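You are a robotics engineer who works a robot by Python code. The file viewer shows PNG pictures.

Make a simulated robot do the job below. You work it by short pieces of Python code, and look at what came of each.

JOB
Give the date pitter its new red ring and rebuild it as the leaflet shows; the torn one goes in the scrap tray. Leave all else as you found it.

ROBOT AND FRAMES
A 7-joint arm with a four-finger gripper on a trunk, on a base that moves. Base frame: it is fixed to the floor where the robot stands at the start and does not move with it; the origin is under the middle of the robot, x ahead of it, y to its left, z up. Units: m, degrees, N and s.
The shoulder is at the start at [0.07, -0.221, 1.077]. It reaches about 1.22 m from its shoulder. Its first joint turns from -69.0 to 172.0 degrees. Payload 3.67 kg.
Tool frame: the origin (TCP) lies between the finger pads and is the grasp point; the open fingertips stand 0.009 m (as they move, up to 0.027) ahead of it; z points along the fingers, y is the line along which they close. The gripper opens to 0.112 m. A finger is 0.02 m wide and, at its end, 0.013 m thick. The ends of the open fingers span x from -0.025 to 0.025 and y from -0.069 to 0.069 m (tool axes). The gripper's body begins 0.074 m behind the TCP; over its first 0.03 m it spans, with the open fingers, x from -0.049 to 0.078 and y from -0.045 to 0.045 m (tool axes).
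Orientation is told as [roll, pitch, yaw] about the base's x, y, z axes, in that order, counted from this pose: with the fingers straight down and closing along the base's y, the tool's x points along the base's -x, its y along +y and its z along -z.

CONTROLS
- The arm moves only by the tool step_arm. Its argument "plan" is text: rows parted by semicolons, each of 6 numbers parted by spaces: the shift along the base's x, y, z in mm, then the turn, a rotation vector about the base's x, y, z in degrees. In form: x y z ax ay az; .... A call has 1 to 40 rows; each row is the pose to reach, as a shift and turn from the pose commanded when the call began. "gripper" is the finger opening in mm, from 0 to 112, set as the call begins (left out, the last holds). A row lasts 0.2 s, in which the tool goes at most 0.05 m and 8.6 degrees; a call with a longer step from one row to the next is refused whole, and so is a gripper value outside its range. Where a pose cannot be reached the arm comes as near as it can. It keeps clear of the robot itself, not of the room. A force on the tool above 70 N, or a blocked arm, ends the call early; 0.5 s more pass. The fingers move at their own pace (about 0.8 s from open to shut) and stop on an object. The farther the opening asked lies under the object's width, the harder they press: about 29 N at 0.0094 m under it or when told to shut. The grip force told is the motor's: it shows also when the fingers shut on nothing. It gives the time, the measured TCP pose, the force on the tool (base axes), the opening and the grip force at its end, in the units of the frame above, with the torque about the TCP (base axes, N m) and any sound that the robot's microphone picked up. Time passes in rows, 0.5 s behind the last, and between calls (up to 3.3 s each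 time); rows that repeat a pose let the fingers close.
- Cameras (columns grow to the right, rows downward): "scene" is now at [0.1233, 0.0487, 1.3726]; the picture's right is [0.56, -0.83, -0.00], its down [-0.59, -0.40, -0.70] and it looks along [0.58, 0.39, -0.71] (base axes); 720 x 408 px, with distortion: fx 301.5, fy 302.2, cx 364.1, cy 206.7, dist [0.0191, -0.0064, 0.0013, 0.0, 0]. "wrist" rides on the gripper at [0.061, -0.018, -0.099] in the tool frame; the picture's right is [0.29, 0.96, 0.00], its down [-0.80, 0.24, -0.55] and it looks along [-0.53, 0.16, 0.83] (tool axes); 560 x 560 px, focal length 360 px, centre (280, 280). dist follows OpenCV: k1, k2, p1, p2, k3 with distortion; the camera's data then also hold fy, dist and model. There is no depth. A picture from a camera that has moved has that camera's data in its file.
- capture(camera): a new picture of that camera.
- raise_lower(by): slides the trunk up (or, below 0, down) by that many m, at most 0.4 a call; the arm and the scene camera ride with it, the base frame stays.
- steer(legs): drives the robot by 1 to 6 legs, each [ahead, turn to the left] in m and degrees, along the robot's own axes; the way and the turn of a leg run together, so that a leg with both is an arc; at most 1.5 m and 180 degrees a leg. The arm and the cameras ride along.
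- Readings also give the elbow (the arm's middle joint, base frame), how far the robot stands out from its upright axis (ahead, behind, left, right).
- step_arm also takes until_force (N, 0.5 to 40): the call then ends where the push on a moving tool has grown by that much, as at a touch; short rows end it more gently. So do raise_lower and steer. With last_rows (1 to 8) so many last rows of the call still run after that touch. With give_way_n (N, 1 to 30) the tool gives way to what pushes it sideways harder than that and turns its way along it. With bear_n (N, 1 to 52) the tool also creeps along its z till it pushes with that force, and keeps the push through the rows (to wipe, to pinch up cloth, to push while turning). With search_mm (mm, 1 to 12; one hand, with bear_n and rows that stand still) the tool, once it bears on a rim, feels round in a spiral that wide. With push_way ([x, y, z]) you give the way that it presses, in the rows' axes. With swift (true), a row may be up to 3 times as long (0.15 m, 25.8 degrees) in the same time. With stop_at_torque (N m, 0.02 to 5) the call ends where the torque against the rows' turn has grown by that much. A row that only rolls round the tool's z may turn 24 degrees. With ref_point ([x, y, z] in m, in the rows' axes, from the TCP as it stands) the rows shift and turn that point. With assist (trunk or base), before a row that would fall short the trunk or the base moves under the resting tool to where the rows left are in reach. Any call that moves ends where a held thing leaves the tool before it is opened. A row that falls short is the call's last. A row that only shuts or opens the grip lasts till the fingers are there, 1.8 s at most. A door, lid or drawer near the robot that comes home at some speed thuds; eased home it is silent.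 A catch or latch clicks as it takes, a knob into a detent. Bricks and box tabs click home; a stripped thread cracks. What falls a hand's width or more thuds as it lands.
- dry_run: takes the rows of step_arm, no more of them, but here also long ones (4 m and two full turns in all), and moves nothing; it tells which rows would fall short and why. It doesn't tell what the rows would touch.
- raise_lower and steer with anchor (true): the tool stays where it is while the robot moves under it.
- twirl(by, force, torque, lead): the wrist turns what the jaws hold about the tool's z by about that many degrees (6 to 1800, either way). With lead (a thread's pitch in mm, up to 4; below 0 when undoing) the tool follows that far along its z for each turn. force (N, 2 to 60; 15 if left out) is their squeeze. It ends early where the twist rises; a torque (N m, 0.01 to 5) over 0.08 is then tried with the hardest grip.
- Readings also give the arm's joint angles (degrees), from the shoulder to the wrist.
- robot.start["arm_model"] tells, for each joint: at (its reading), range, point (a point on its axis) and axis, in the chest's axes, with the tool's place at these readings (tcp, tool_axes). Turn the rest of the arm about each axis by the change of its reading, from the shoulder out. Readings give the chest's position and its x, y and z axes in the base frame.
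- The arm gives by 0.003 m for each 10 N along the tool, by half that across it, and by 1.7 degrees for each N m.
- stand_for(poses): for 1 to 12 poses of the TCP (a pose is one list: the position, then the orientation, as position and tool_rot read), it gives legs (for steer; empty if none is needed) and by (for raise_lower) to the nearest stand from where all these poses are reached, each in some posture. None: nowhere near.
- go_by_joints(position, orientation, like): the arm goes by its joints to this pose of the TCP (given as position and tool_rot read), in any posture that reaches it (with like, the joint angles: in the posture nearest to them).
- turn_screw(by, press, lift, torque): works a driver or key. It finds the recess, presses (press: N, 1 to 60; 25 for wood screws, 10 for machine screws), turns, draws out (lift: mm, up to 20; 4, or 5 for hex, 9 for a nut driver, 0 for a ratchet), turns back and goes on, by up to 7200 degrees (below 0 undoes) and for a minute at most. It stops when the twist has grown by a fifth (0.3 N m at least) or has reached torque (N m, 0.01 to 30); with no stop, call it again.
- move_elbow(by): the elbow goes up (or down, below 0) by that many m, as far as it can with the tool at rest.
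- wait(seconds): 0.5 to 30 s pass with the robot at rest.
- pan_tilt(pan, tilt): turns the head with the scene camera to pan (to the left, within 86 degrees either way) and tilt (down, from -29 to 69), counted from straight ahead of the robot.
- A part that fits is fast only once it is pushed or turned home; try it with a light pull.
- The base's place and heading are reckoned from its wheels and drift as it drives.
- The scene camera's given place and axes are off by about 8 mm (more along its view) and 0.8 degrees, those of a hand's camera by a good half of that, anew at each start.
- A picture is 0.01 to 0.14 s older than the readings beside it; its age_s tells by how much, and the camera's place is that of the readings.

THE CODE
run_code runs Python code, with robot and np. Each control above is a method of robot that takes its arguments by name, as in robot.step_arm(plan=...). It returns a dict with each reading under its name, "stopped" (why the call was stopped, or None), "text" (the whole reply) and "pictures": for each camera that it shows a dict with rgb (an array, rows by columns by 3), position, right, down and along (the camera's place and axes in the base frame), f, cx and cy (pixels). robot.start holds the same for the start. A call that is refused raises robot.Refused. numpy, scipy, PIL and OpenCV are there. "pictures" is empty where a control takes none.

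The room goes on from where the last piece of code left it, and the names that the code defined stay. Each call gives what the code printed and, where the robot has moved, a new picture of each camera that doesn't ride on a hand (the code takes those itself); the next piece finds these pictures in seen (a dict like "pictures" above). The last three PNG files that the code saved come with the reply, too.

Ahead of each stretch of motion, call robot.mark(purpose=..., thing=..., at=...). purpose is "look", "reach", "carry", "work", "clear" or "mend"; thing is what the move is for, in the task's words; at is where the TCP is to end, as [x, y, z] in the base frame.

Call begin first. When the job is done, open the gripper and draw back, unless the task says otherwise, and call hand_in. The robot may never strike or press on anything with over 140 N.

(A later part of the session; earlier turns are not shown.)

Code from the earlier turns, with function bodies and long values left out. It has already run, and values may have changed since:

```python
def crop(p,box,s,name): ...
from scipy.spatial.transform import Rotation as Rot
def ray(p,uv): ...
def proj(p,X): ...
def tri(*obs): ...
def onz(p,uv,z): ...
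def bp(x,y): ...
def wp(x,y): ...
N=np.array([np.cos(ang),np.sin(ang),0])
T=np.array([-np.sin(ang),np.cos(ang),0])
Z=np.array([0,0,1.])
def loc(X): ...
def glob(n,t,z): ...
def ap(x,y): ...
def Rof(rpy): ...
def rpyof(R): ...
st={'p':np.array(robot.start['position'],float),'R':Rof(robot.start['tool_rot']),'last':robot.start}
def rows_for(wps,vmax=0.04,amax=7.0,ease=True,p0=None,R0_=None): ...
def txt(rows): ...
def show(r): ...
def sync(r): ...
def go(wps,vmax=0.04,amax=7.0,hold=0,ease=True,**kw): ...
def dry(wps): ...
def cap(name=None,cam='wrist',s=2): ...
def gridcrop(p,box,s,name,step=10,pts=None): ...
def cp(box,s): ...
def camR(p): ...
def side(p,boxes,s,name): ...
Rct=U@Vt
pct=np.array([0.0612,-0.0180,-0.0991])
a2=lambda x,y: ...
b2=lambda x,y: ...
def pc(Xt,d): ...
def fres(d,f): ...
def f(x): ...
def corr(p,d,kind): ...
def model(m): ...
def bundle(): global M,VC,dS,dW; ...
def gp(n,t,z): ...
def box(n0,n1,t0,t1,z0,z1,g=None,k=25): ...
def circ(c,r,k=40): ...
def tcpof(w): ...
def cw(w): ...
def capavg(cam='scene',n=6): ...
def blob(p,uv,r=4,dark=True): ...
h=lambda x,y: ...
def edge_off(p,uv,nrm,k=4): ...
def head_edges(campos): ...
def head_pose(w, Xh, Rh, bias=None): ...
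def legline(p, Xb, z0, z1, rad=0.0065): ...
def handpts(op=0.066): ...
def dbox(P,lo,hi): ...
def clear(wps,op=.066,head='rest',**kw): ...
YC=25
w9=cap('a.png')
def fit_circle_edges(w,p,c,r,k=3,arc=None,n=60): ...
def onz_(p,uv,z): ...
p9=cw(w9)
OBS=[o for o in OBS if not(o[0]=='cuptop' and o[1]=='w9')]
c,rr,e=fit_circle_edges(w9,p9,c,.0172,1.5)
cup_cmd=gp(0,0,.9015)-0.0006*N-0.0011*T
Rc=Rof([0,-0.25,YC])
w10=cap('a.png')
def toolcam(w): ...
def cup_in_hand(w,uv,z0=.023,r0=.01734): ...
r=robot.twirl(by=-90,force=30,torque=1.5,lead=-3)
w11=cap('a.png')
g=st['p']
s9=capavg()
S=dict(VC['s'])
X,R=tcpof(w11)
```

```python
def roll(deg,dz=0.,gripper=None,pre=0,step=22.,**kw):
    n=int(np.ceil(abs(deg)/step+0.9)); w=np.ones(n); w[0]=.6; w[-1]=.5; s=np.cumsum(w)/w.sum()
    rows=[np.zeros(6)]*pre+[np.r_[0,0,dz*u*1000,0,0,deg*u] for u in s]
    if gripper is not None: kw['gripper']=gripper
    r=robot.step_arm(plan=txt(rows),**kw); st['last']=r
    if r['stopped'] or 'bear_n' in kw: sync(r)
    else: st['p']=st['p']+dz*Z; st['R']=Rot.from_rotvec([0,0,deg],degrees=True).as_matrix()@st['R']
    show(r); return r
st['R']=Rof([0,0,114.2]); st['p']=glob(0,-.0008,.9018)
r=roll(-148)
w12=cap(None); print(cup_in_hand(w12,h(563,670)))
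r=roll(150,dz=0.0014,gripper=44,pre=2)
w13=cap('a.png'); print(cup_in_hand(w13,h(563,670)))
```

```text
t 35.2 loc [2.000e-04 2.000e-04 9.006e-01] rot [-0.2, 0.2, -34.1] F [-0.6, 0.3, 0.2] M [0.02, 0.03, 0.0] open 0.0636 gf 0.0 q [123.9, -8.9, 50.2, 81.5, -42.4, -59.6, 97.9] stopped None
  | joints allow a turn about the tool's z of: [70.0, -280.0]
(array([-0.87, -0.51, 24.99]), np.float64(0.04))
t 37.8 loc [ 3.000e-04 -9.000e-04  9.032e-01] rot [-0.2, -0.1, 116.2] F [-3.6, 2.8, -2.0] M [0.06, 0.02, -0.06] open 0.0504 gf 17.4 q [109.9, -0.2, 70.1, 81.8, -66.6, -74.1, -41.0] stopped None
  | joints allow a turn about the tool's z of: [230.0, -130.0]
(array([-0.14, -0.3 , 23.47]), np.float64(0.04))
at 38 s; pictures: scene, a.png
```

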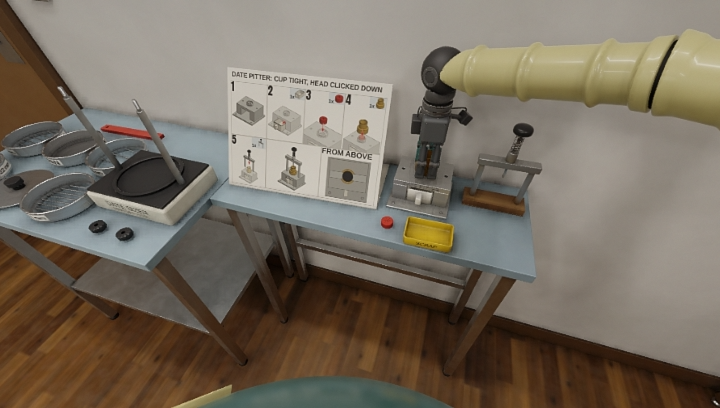

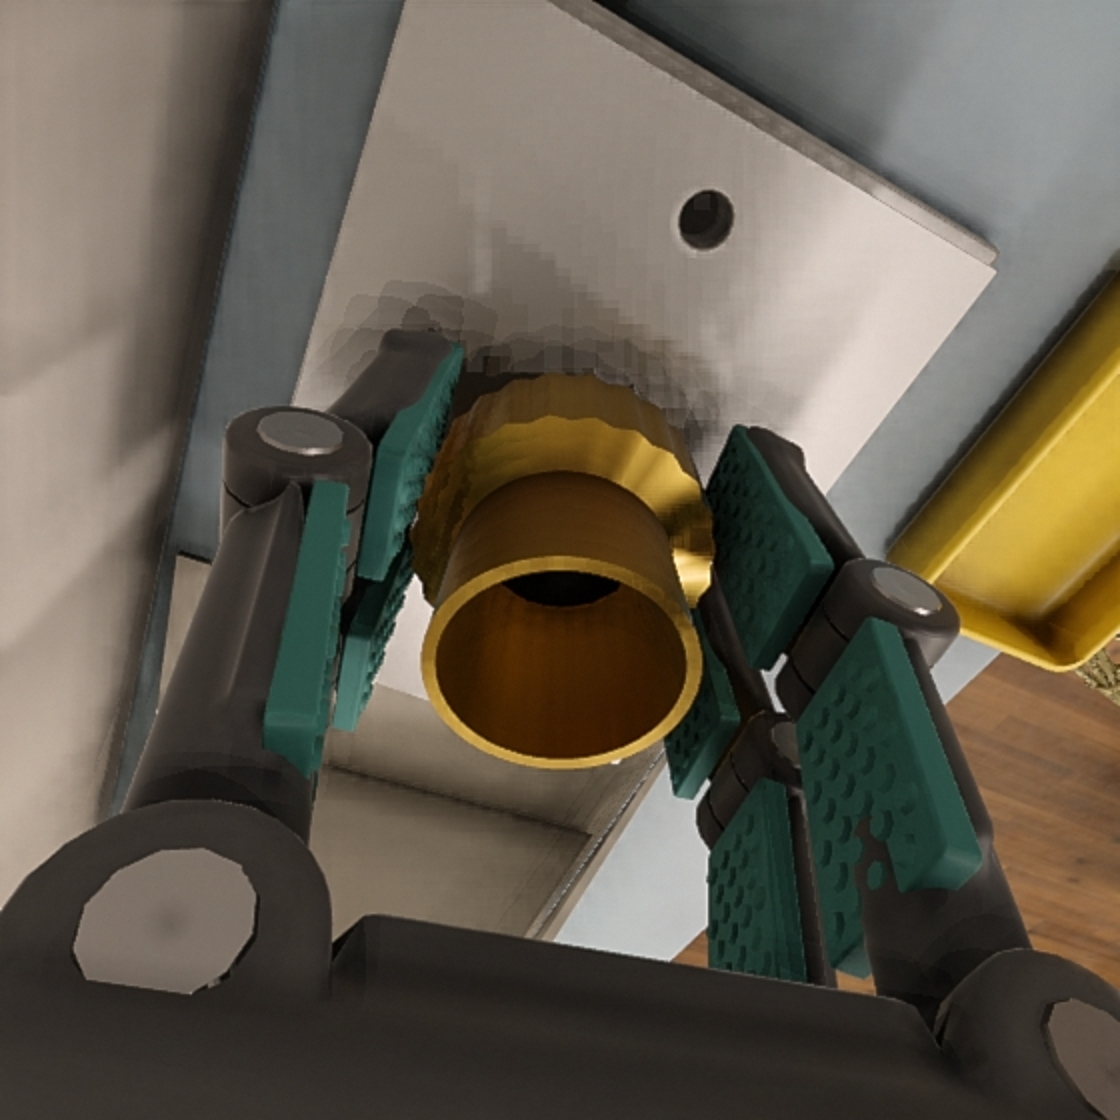

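```python
p_before=st['p'].copy()
r=go([(st['p']+0.004*Z,st['R'])],vmax=0.002,ease=False,until_force=5)
w14=cap(None); print(cup_in_hand(w14,h(563,670)), loc(tcpof(w14)[0]))
```

```text
t 39.1 loc [ 3.000e-04 -9.000e-04  9.032e-01] rot [-0.2, -0.2, 116.2] F [-2.5, 1.2, -2.0] M [0.0, 0.1, -0.02] open 0.0504 gf 17.1 q [110.0, -0.3, 70.0, 81.8, -66.5, -74.0, -41.0] stopped stopped in row 3: the force on the tool changed by as much as was asked; the commanded pose now lies on the row's line, as far along as the tool got
  | joints allow a turn about the tool's z of: [220.0, -130.0]
  | stopped in row 3: the force on the tool changed by as much as was asked; the commanded pose now lies on the row's line, as far along as the tool got
(array([-0.13, -0.3 , 23.46]), np.float64(0.04)) [-5.000e-04  7.000e-04  9.038e-01]
at 39 s; pictures: scene
```

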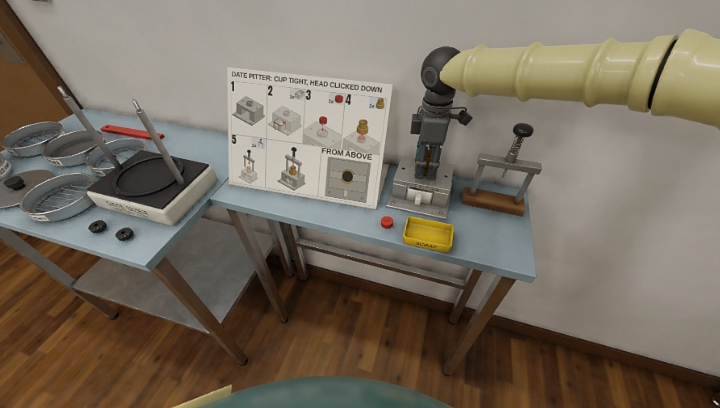

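```python
def undo_stroke():
    r=roll(-150,gripper=62,pre=1)
    w=cap(None); print('  open',cup_in_hand(w,h(563,670)))
    r=roll(150,dz=0.00125,gripper=44,pre=2)
    w=cap(None); print('  shut',cup_in_hand(w,h(563,670)))
    r=go([(st['p']+0.004*Z,st['R'])],vmax=0.002,ease=False,until_force=5)
    w=cap('a.png'); print('  pulled',cup_in_hand(w,h(563,670)))
    return r,w
r,w15=undo_stroke()
```

```text
t 41.6 loc [8.000e-04 1.000e-04 9.038e-01] rot [-0.5, 0.1, -34.5] F [0.0, -0.2, 0.7] M [0.0, 0.01, 0.01] open 0.0617 gf 0.1 q [124.8, -9.3, 49.5, 81.3, -40.8, -59.6, 97.5] stopped None
  | joints allow a turn about the tool's z of: [70.0, -280.0]
  open (array([-0.52, -0.79, 23.2 ]), np.float64(0.05))
t 44.2 loc [ 5.000e-04 -5.000e-04  9.059e-01] rot [-0.3, 0.1, 115.9] F [0.1, 0.0, 4.2] M [-0.03, 0.03, -0.06] open 0.0502 gf 16.6 q [110.5, -0.5, 69.7, 81.8, -66.0, -73.9, -40.8] stopped None
  | joints allow a turn about the tool's z of: [220.0, -130.0]
  shut (array([-0.38, -0.4 , 21.94]), np.float64(0.05))
t 45.5 loc [ 5.000e-04 -5.000e-04  9.059e-01] rot [-0.3, 0.1, 115.9] F [-0.8, 1.1, -0.2] M [-0.03, 0.02, 0.04] open 0.0502 gf 16.9 q [110.2, -0.3, 70.0, 81.8, -66.4, -74.1, -40.6] stopped stopped in row 3: the force on the tool changed by as much as was asked; the commanded pose now lies on the row's line, as far along as the tool got
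  | joints allow a turn about the tool's z of: [220.0, -130.0]
  | stopped in row 3: the force on the tool changed by as much as was asked; the commanded pose now lies on the row's line, as far along as the tool got
  pulled (array([-0.37, -0.4 , 21.94]), np.float64(0.04))
at 46 s; pictures: scene, a.png
```

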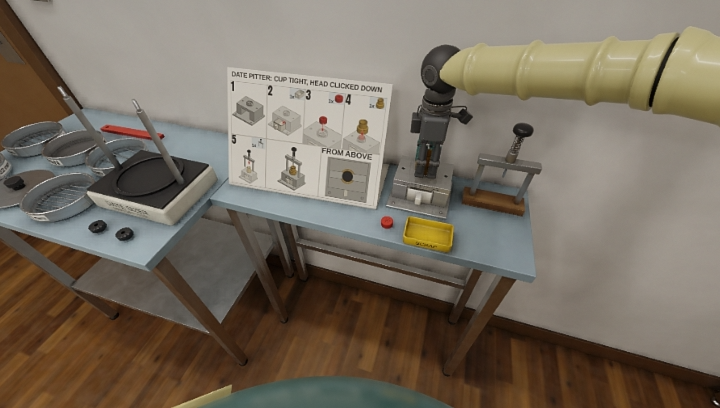

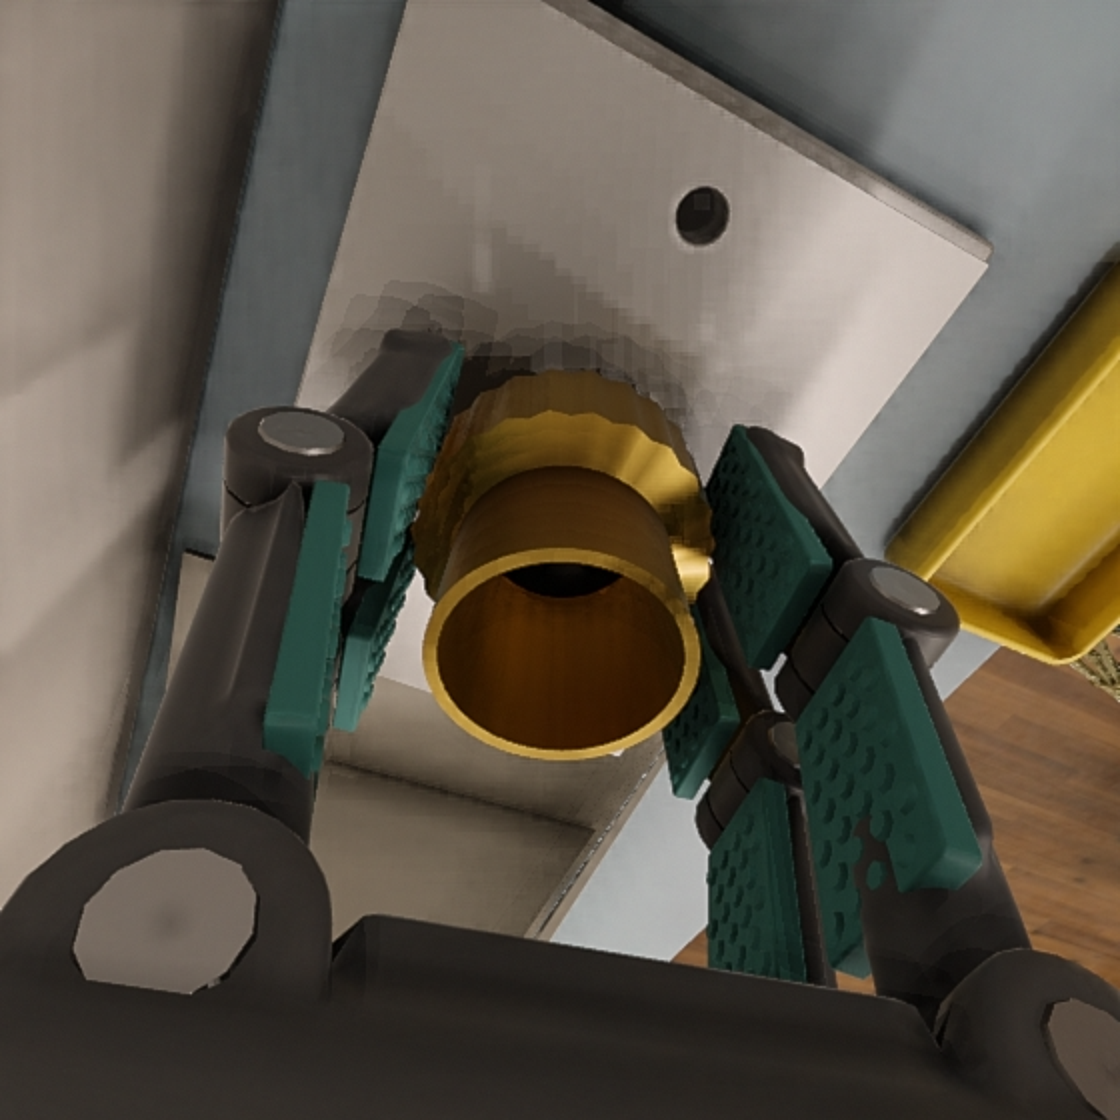

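```python
def stroke(deg,gripper,pre_dz,dz,end_dz=0.,pre=2,step=22.,**kw):
    n=int(np.ceil(abs(deg)/step+0.9)); w=np.ones(n); w[0]=.6; w[-1]=.5; s=np.cumsum(w)/w.sum()
    rows=[np.r_[0,0,pre_dz*1000*(i+1)/pre,0,0,0] for i in range(pre)]+[np.r_[0,0,(pre_dz+dz*u)*1000,0,0,deg*u] for u in s]
    if end_dz: rows.append(rows[-1]+np.r_[0,0,end_dz*1000,0,0,0])
    r=robot.step_arm(plan=txt(rows),gripper=gripper,**kw); st['last']=r
    if r['stopped']: sync(r)
    else: st['p']=st['p']+(pre_dz+dz+end_dz)*Z; st['R']=Rot.from_rotvec([0,0,deg],degrees=True).as_matrix()@st['R']
    show(r); return r
undone=390
r=stroke(-150,62,-0.001,-0.002,pre=1)
w=cap(None); print('  open',cup_in_hand(w,h(563,670)))
r=stroke(150,44,0.001,0.00125,0.002); undone+=150
w16=cap('a.png'); print('  shut',cup_in_hand(w16,h(563,670)))
```

```text
t 47.9 loc [ 1.100e-03 -8.000e-04  9.034e-01] rot [-0.2, -0.1, -34.2] F [0.0, 1.0, 0.2] M [0.0, 0.0, 0.0] open 0.0616 gf 0.1 q [125.0, -9.3, 49.5, 81.4, -40.9, -59.4, 97.2] stopped None
  | joints allow a turn about the tool's z of: [70.0, -280.0]
  open (array([-0.89, -0.68, 24.28]), np.float64(0.04))
t 50.8 loc [-5.000e-04 -1.400e-03  9.055e-01] rot [-0.3, 0.0, 116.1] F [-3.4, 3.4, -3.7] M [0.0, 0.11, -0.02] open 0.0503 gf 18.5 q [110.5, -0.4, 69.8, 81.8, -66.1, -74.0, -41.1] stopped None
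  | joints allow a turn about the tool's z of: [220.0, -130.0]
  shut (array([-0.29, -0.35, 23.97]), np.float64(0.04))
at 51 s; pictures: scene, a.png
```

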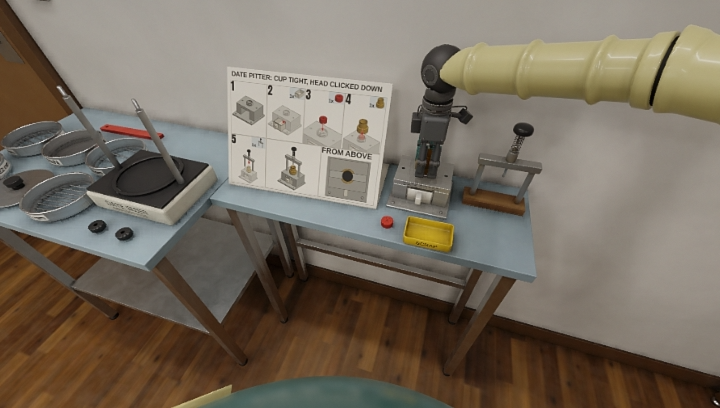

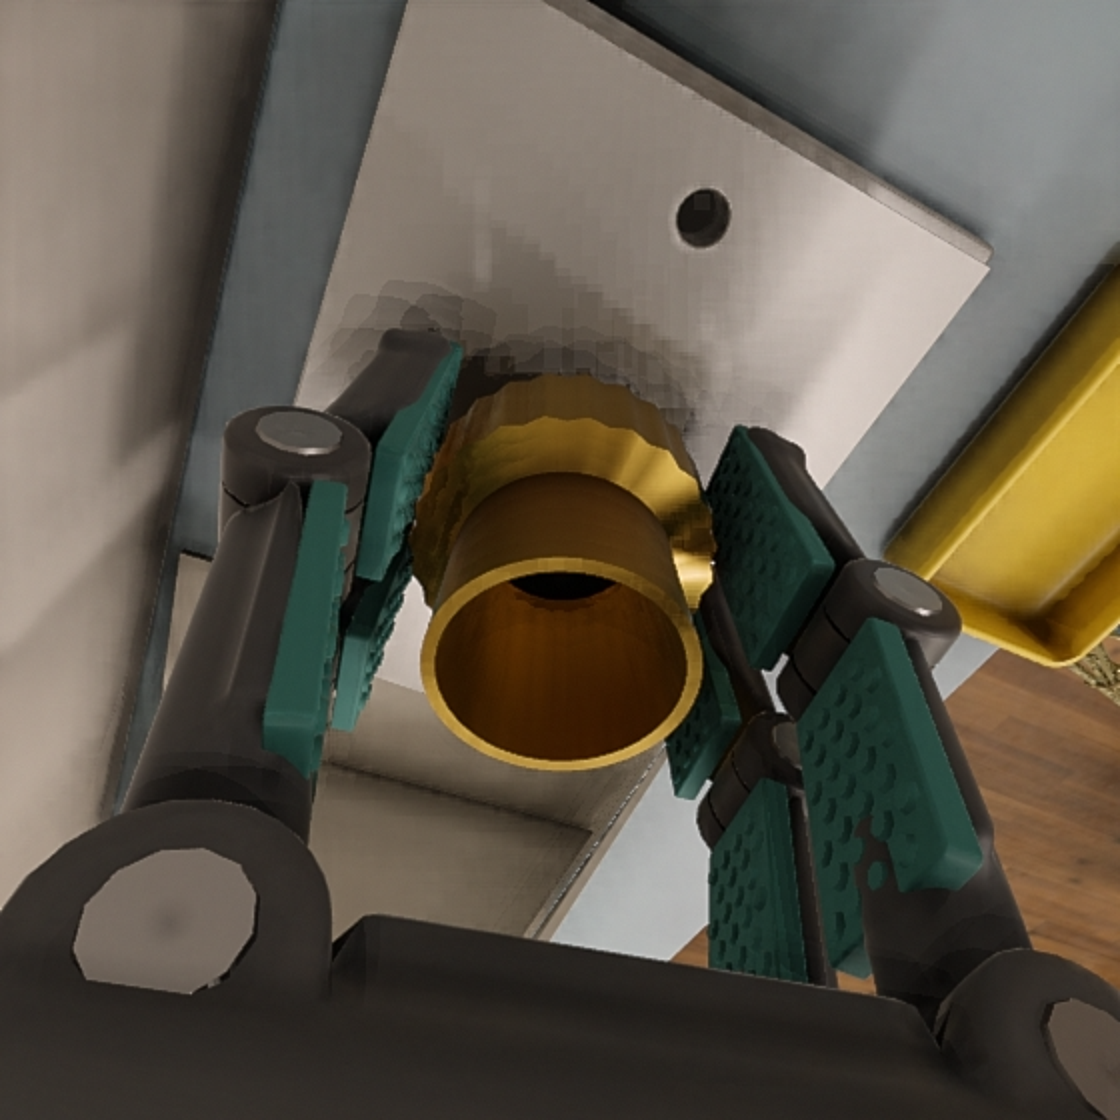

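```python
r=stroke(-150,62,-0.002,-0.001,pre=1)
w=cap(None); print('  open',cup_in_hand(w,h(563,670)))
r=stroke(150,44,0.001,0.00125,0.0025); undone+=150
w16=cap('a.png'); print('  shut',cup_in_hand(w16,h(563,670)))
```

```text
t 53.1 loc [ 2.000e-04 -6.000e-04  9.062e-01] rot [-0.2, -0.1, -34.2] F [0.0, -0.1, 0.0] M [-0.01, 0.0, -0.01] open 0.0619 gf 0.0 q [124.8, -9.0, 50.0, 81.4, -41.5, -59.9, 97.6] stopped None
  | joints allow a turn about the tool's z of: [70.0, -280.0]
  open (array([-1.11, -0.54, 23.89]), np.float64(0.04))
t 55.8 loc [ 4.000e-04 -1.000e-03  9.067e-01] rot [-0.3, 0.1, 116.1] F [-2.7, 2.6, -6.6] M [0.1, -0.03, -0.06] open 0.0501 gf 16.7 q [110.3, -0.3, 70.1, 81.9, -66.5, -74.2, -40.8] stopped None
  | joints allow a turn about the tool's z of: [220.0, -130.0]
  shut (array([-0.32, -0.47, 23.93]), np.float64(0.04))
at 56 s; pictures: scene, a.png
```

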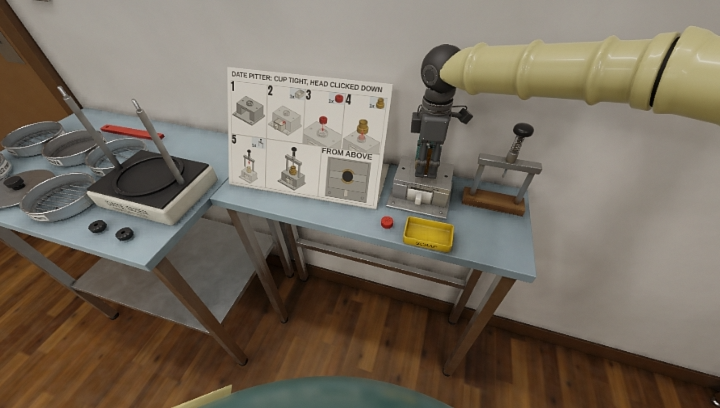

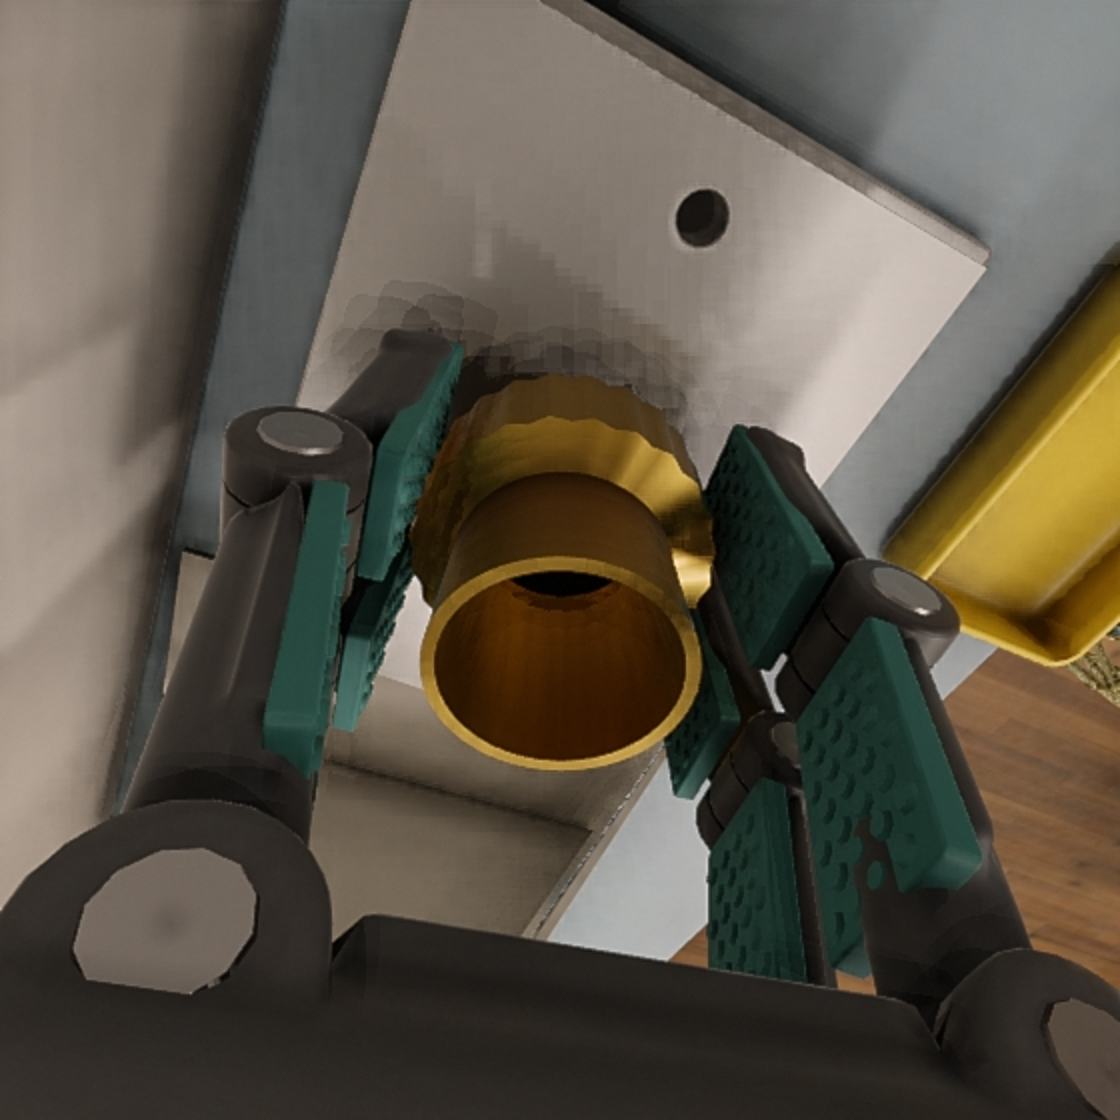

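```python
r=stroke(-150,62,-0.0025,-0.001,pre=1)
w=cap(None); print('  open',cup_in_hand(w,h(563,670)))
r=stroke(150,44,0.001,0.00125,0.0025); undone+=150
w16=cap('a.png'); print('  shut',cup_in_hand(w16,h(563,670)))
```

```text
t 58.0 loc [ 1.700e-03 -5.000e-04  9.066e-01] rot [-0.3, 0.1, -34.4] F [0.7, 0.3, 0.4] M [0.01, -0.01, 0.02] open 0.0616 gf 0.0 q [124.5, -8.8, 50.3, 81.2, -41.8, -60.3, 97.8] stopped None
  | joints allow a turn about the tool's z of: [70.0, -280.0]
  open (array([-1.79, -0.54, 24.58]), np.float64(0.05))
t 60.8 loc [-3.000e-04 -7.000e-04  9.075e-01] rot [-0.1, 0.0, 116.1] F [-2.7, 0.7, -5.3] M [0.05, 0.0, -0.04] open 0.0503 gf 17.1 q [110.1, -0.3, 70.3, 81.7, -66.5, -74.6, -40.8] stopped None
  | joints allow a turn about the tool's z of: [230.0, -130.0]
  shut (array([-0.64, -0.23, 24.19]), np.float64(0.08))
at 61 s; pictures: scene, a.png
```

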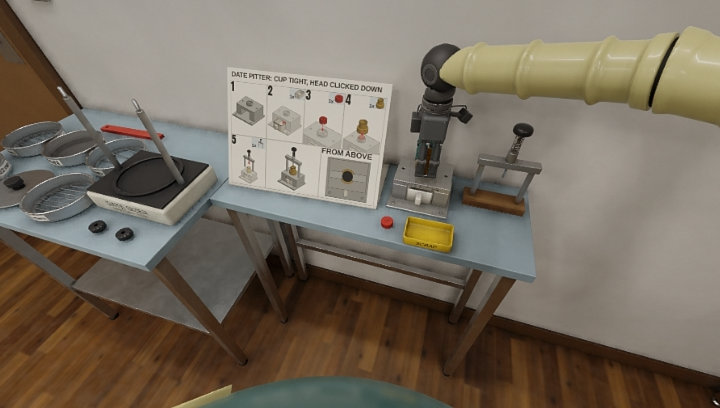

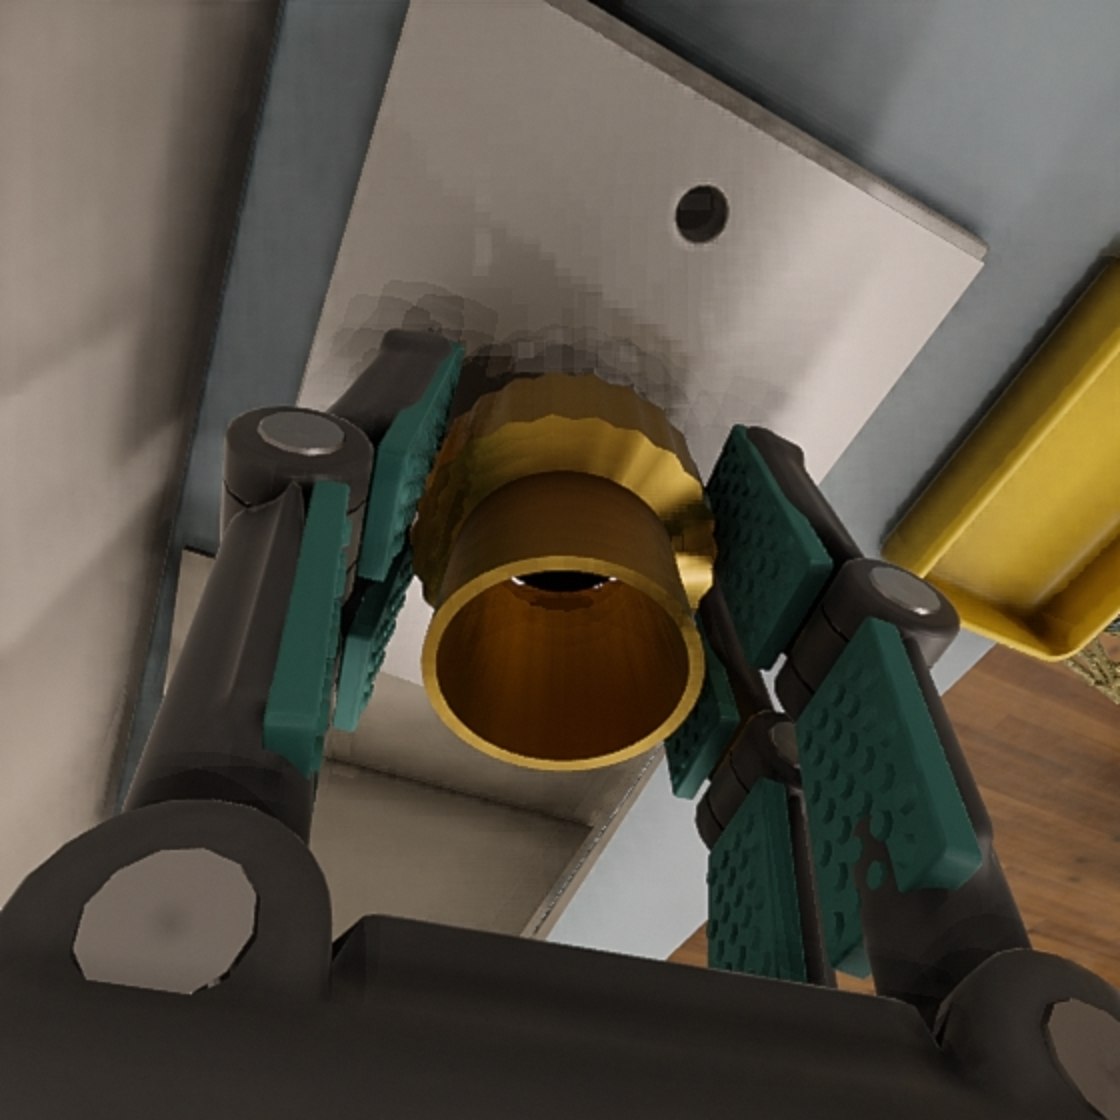

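```python
r=stroke(-150,62,-0.0025,-0.001,pre=1)
w=cap(None); print('  open',cup_in_hand(w,h(563,670)))
r=stroke(150,44,0.001,0.00125,0.0025); undone+=150
w16=cap('a.png'); print('  shut',cup_in_hand(w16,h(563,670)))
```

```text
t 63.0 loc [ 0.     -0.0017  0.9064] rot [-0.2, 0.1, -34.2] F [-0.4, -0.6, 0.1] M [0.02, -0.01, 0.01] open 0.0618 gf 0.1 q [124.5, -8.6, 50.6, 81.5, -42.2, -60.2, 98.0] stopped None
  | joints allow a turn about the tool's z of: [80.0, -280.0]
  open (array([-1.44,  0.48, 25.48]), np.float64(0.04))
t 65.7 loc [-1.000e-04 -2.000e-04  9.089e-01] rot [-0.4, 0.0, 116.2] F [-3.5, 2.9, -4.5] M [0.08, 0.03, -0.05] open 0.0505 gf 19.4 q [110.2, -0.1, 70.6, 81.9, -66.7, -74.6, -40.8] stopped None
  | joints allow a turn about the tool's z of: [230.0, -130.0]
  shut (array([-0.28, -0.48, 24.18]), np.float64(0.16))
at 66 s; pictures: scene, a.png
```

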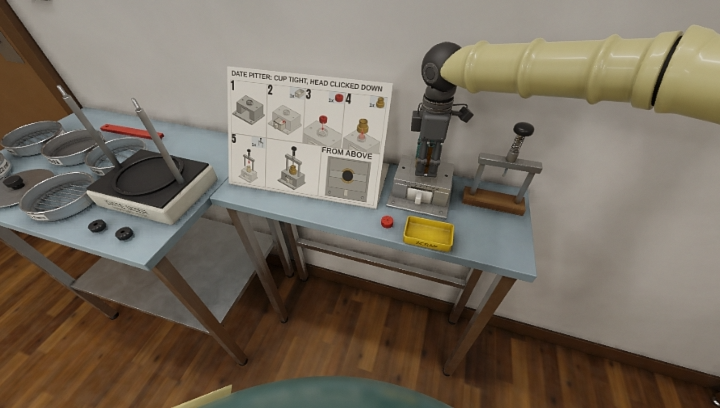

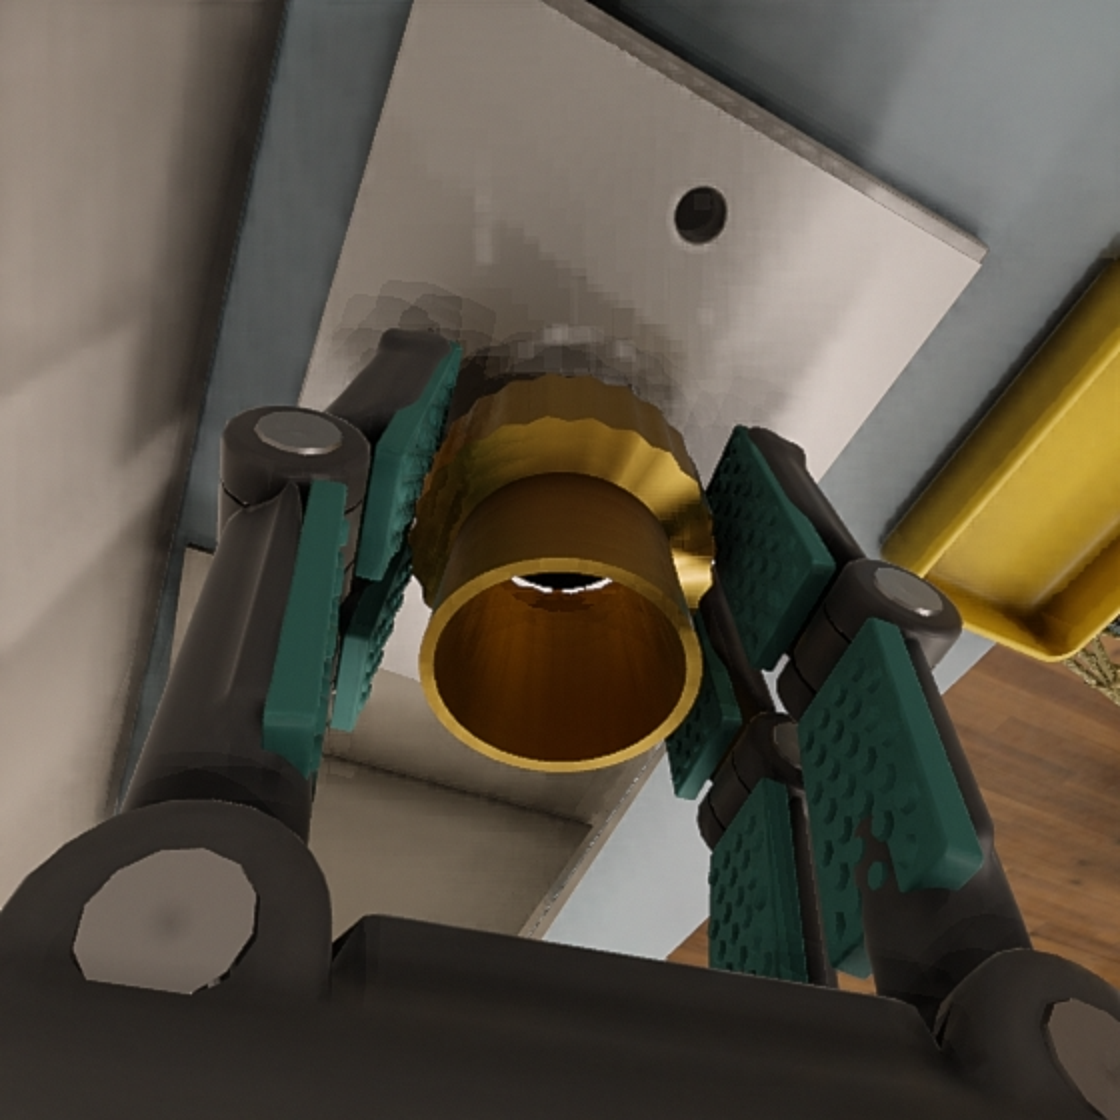

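```python
r=stroke(-150,62,-0.0025,-0.0005,pre=1)
w=cap(None); print('  open',cup_in_hand(w,h(563,670)))
r=stroke(150,44,0.001,0.00125,0.003); undone+=150
w16=cap('a.png'); print('  shut',cup_in_hand(w16,h(563,670)))
```

```text
t 67.8 loc [ 0.     -0.0014  0.9106] rot [-0.1, 0.1, -34.3] F [-0.4, 0.3, 0.1] M [0.0, -0.03, -0.01] open 0.0624 gf 0.0 q [124.6, -8.5, 50.7, 81.4, -42.1, -60.4, 98.0] stopped None
  | joints allow a turn about the tool's z of: [80.0, -280.0]
  open (array([-1.53, -0.06, 23.7 ]), np.float64(0.07))
t 71.3 loc [ 0.002  -0.001   0.9135] rot [0.1, -0.1, 116.0] F [-0.4, 0.1, -1.4] M [0.0, 0.01, 0.0] open 0.0505 gf 16.1 q [109.8, 0.0, 71.3, 81.4, -66.9, -75.6, -40.8] stopped None
  | joints allow a turn about the tool's z of: [230.0, -130.0]
  shut (array([-0.72, -0.3 , 23.52]), np.float64(0.12))
at 71 s; pictures: scene, a.png
```

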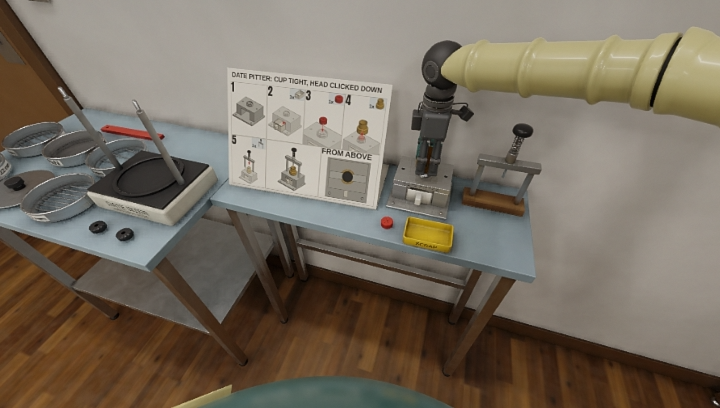

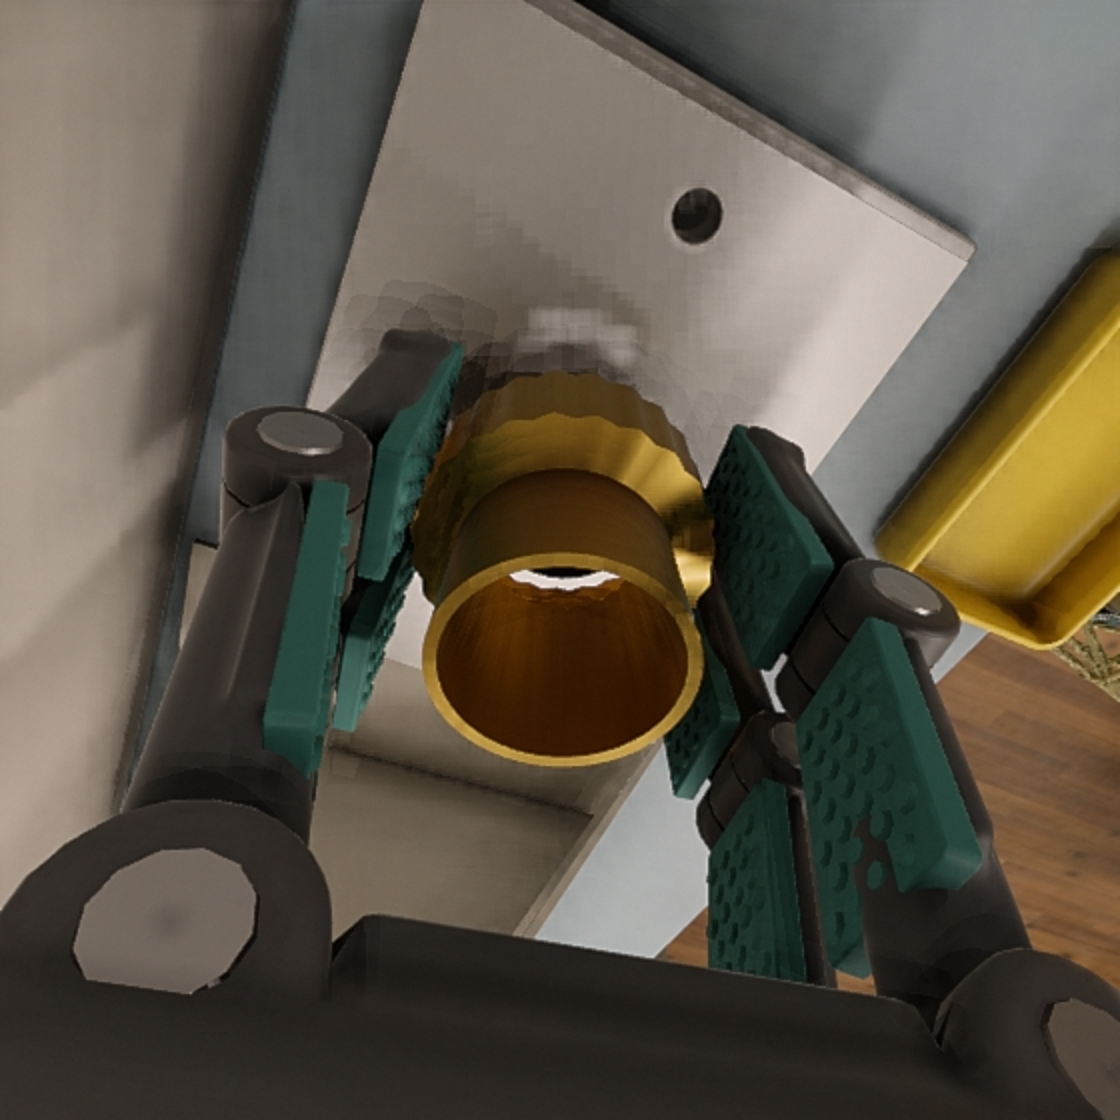

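```python
cup_free=st['p'].copy(); R116=st['R'].copy(); print(loc(cup_free),rpyof(R116))
Rp=Rof([0,0,107])
park=glob(-0.105,-0.165,0.8285)
path=[(cup_free+0.03*Z,R116),(glob(-0.03,-0.02,0.95),Rof([0,0,114])),(glob(-0.09,-0.10,0.93),Rof([0,0,110])),(glob(-0.105,-0.16,0.875),Rp),(park+0.012*Z,Rp)]
clear(path,op=.052)
robot.mark(purpose='carry',thing="the date pitter's cup, onto the table",at=list(park))
r=go(path,vmax=0.03)
w17=cap('a.png')
s17=capavg(); gridcrop(s17,(380,130,540,270),7,'b.png')
```

```text
[ 5.000e-04 -5.000e-04  9.137e-01] [-3.000e-01  1.000e-01  1.159e+02]
{'wall': 45, 'knob': 3, 'stem': 21, 'bar': 29, 'leaf': 44, 'base': 27, 'table': 14, 'tray': 43}
t 74.0 loc [-0.1055 -0.1643  0.8427] rot [0.5, -0.1, 107.1] F [0.2, -0.2, -0.7] M [-0.04, 0.0, -0.01] open 0.0505 gf 15.5 q [111.4, 19.0, 63.7, 105.9, -73.9, -67.3, -28.3] stopped None
  | joints allow a turn about the tool's z of: [240.0, -140.0]
at 74 s; pictures: scene, a.png, b.png
```

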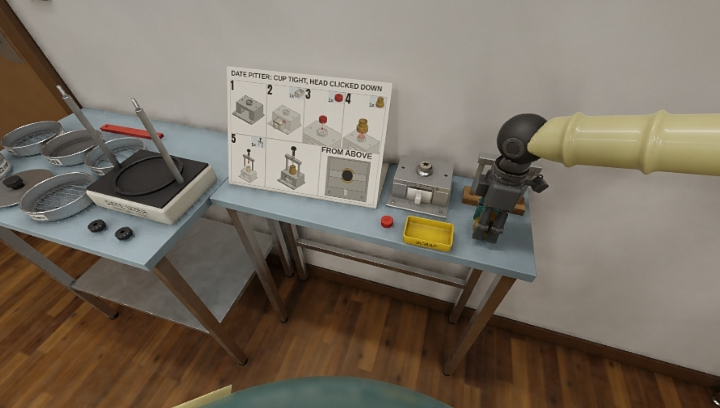

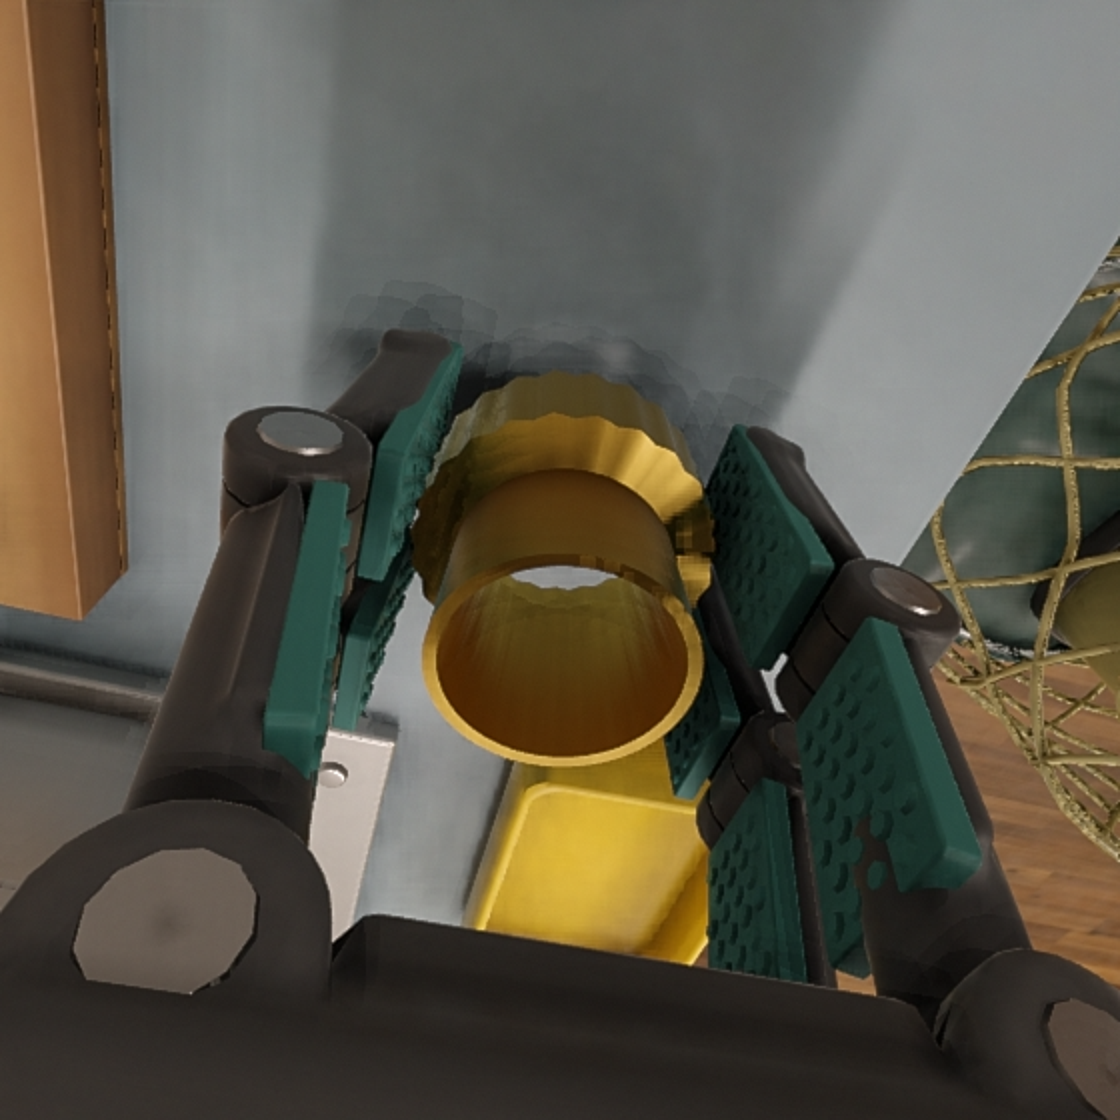

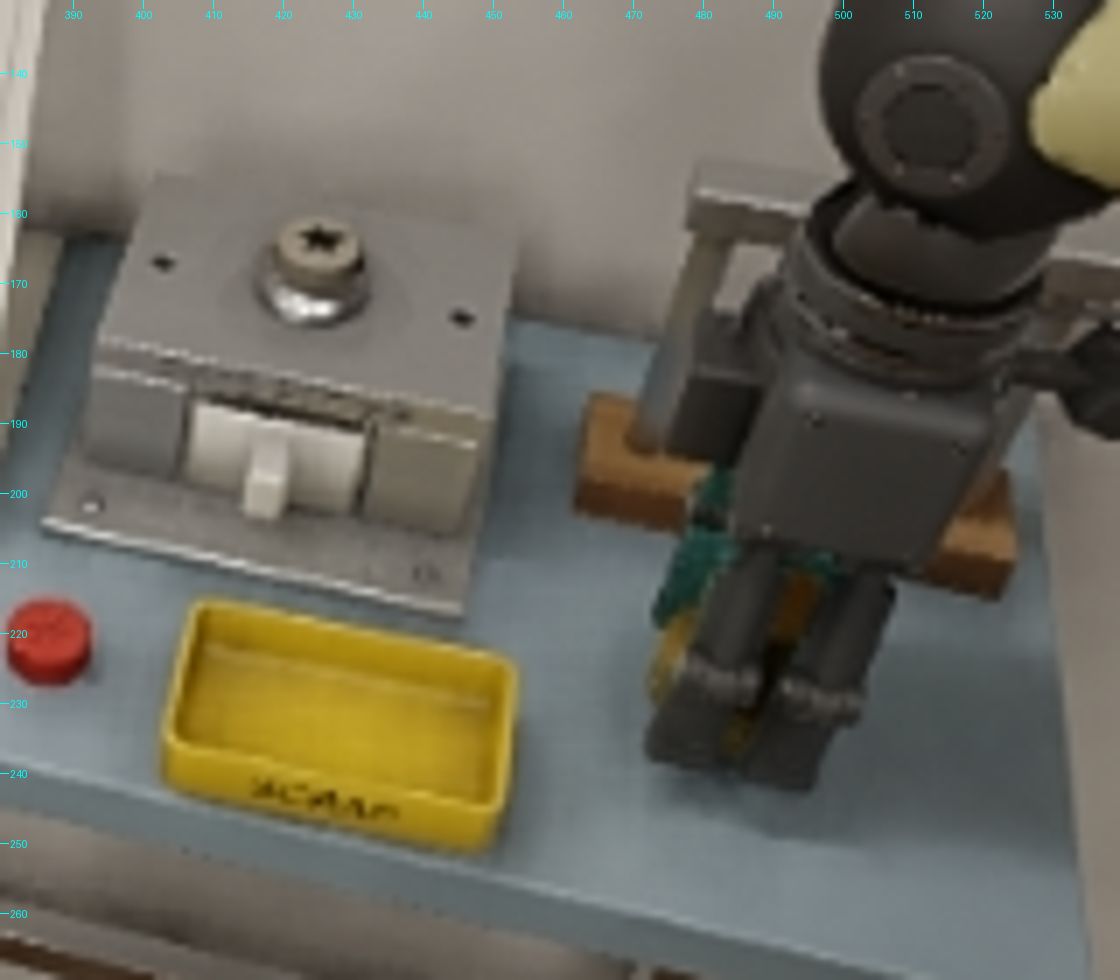

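```python
Rp2=Rof([-0.3,0,107])
r=go([(park-0.004*Z,Rp2)],vmax=0.004,until_force=3)
w18=cap('a.png'); print(cup_in_hand(w18,h(563,670)),loc(tcpof(w18)[0]))
```

```text
t 75.8 loc [-0.1058 -0.1648  0.8266] rot [-0.1, -0.2, 107.1] F [0.6, -0.2, -0.9] M [0.03, -0.02, 0.02] open 0.0505 gf 15.9 q [110.9, 18.8, 62.7, 106.2, -75.2, -65.7, -27.7] stopped stopped in row 6: the force on the tool changed by as much as was asked; the commanded pose now lies on the row's line, as far along as the tool got
  | joints allow a turn about the tool's z of: [240.0, -140.0]
  | stopped in row 6: the force on the tool changed by as much as was asked; the commanded pose now lies on the row's line, as far along as the tool got
(array([-0.42, -0.24, 23.41]), np.float64(0.11)) [-0.1062 -0.1638  0.827 ]
at 76 s; pictures: scene, a.png
```

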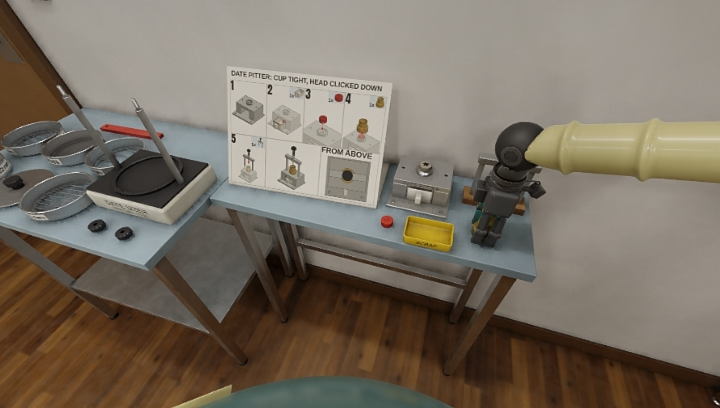

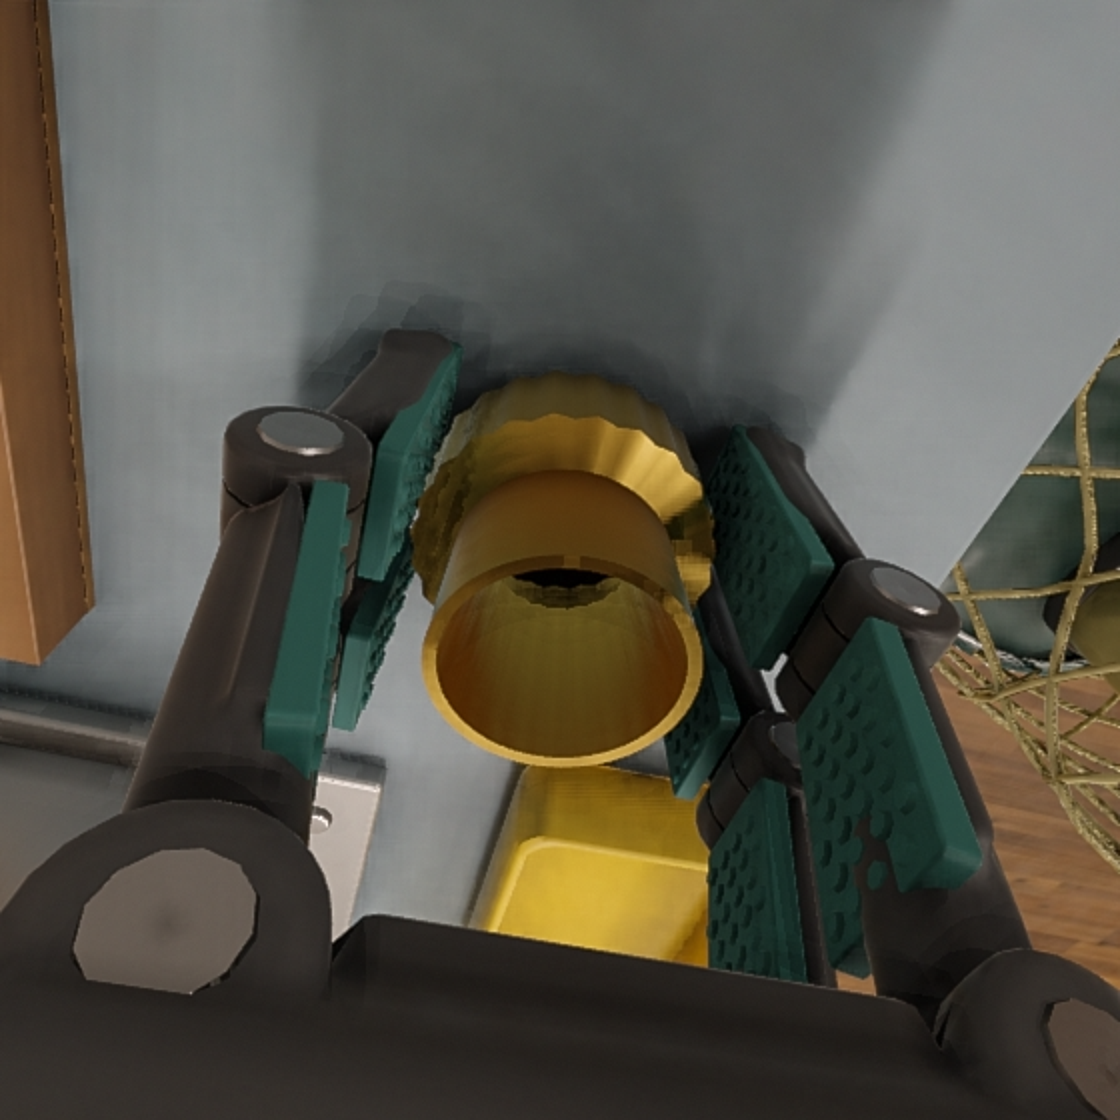

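```python
cup_park=st['p'].copy()
def handpts(op=0.066):
    P=[]
    g=lambda a,b,k=5:np.linspace(a,b,k)
    for x in g(-.025,.025):
        for z,yo in [(.026,.013),(.01,.015),(-.015,.024),(-.04,.022),(-.07,.015)]:
            for s in (1,-1):
                P+=[[x,s*(op/2+yo) if z>-.05 else s*.045,z],[x,s*op/2,z]]
    for x in g(-.049,.03):
        for y in g(-.045,.045):
            for z in (-.074,-.11,-.15): P.append([x,y,z])
    for x in g(.045,.088):
        for y in g(-.04,.0):
            for z in (-.088,-.11,-.135): P.append([x,y,z])
    for a in g(0,6.28,12):
        for z in (-.18,-.22,-.26): P.append([.055*np.cos(a),.055*np.sin(a),z])
    return np.array(P)
R17=Rof([0,-0.15,17])
p0=st['p'].copy();Rn=st['R'].copy()
path=[(p0+0.06*Z,Rn),(glob(-0.11,-0.13,0.93),Rof([0,0,88])),(glob(-0.06,-0.04,0.965),Rof([0,0,45])),(gp(0,0,0.95)-0.0006*N-0.001*T,R17)]
clear(path,op=.064)
```

```text
{'wall': 53, 'knob': 42, 'stem': 53, 'bar': 35, 'leaf': 44, 'base': 53, 'table': 10, 'tray': 45}
at 76 s; pictures: none, as the robot has not moved
```

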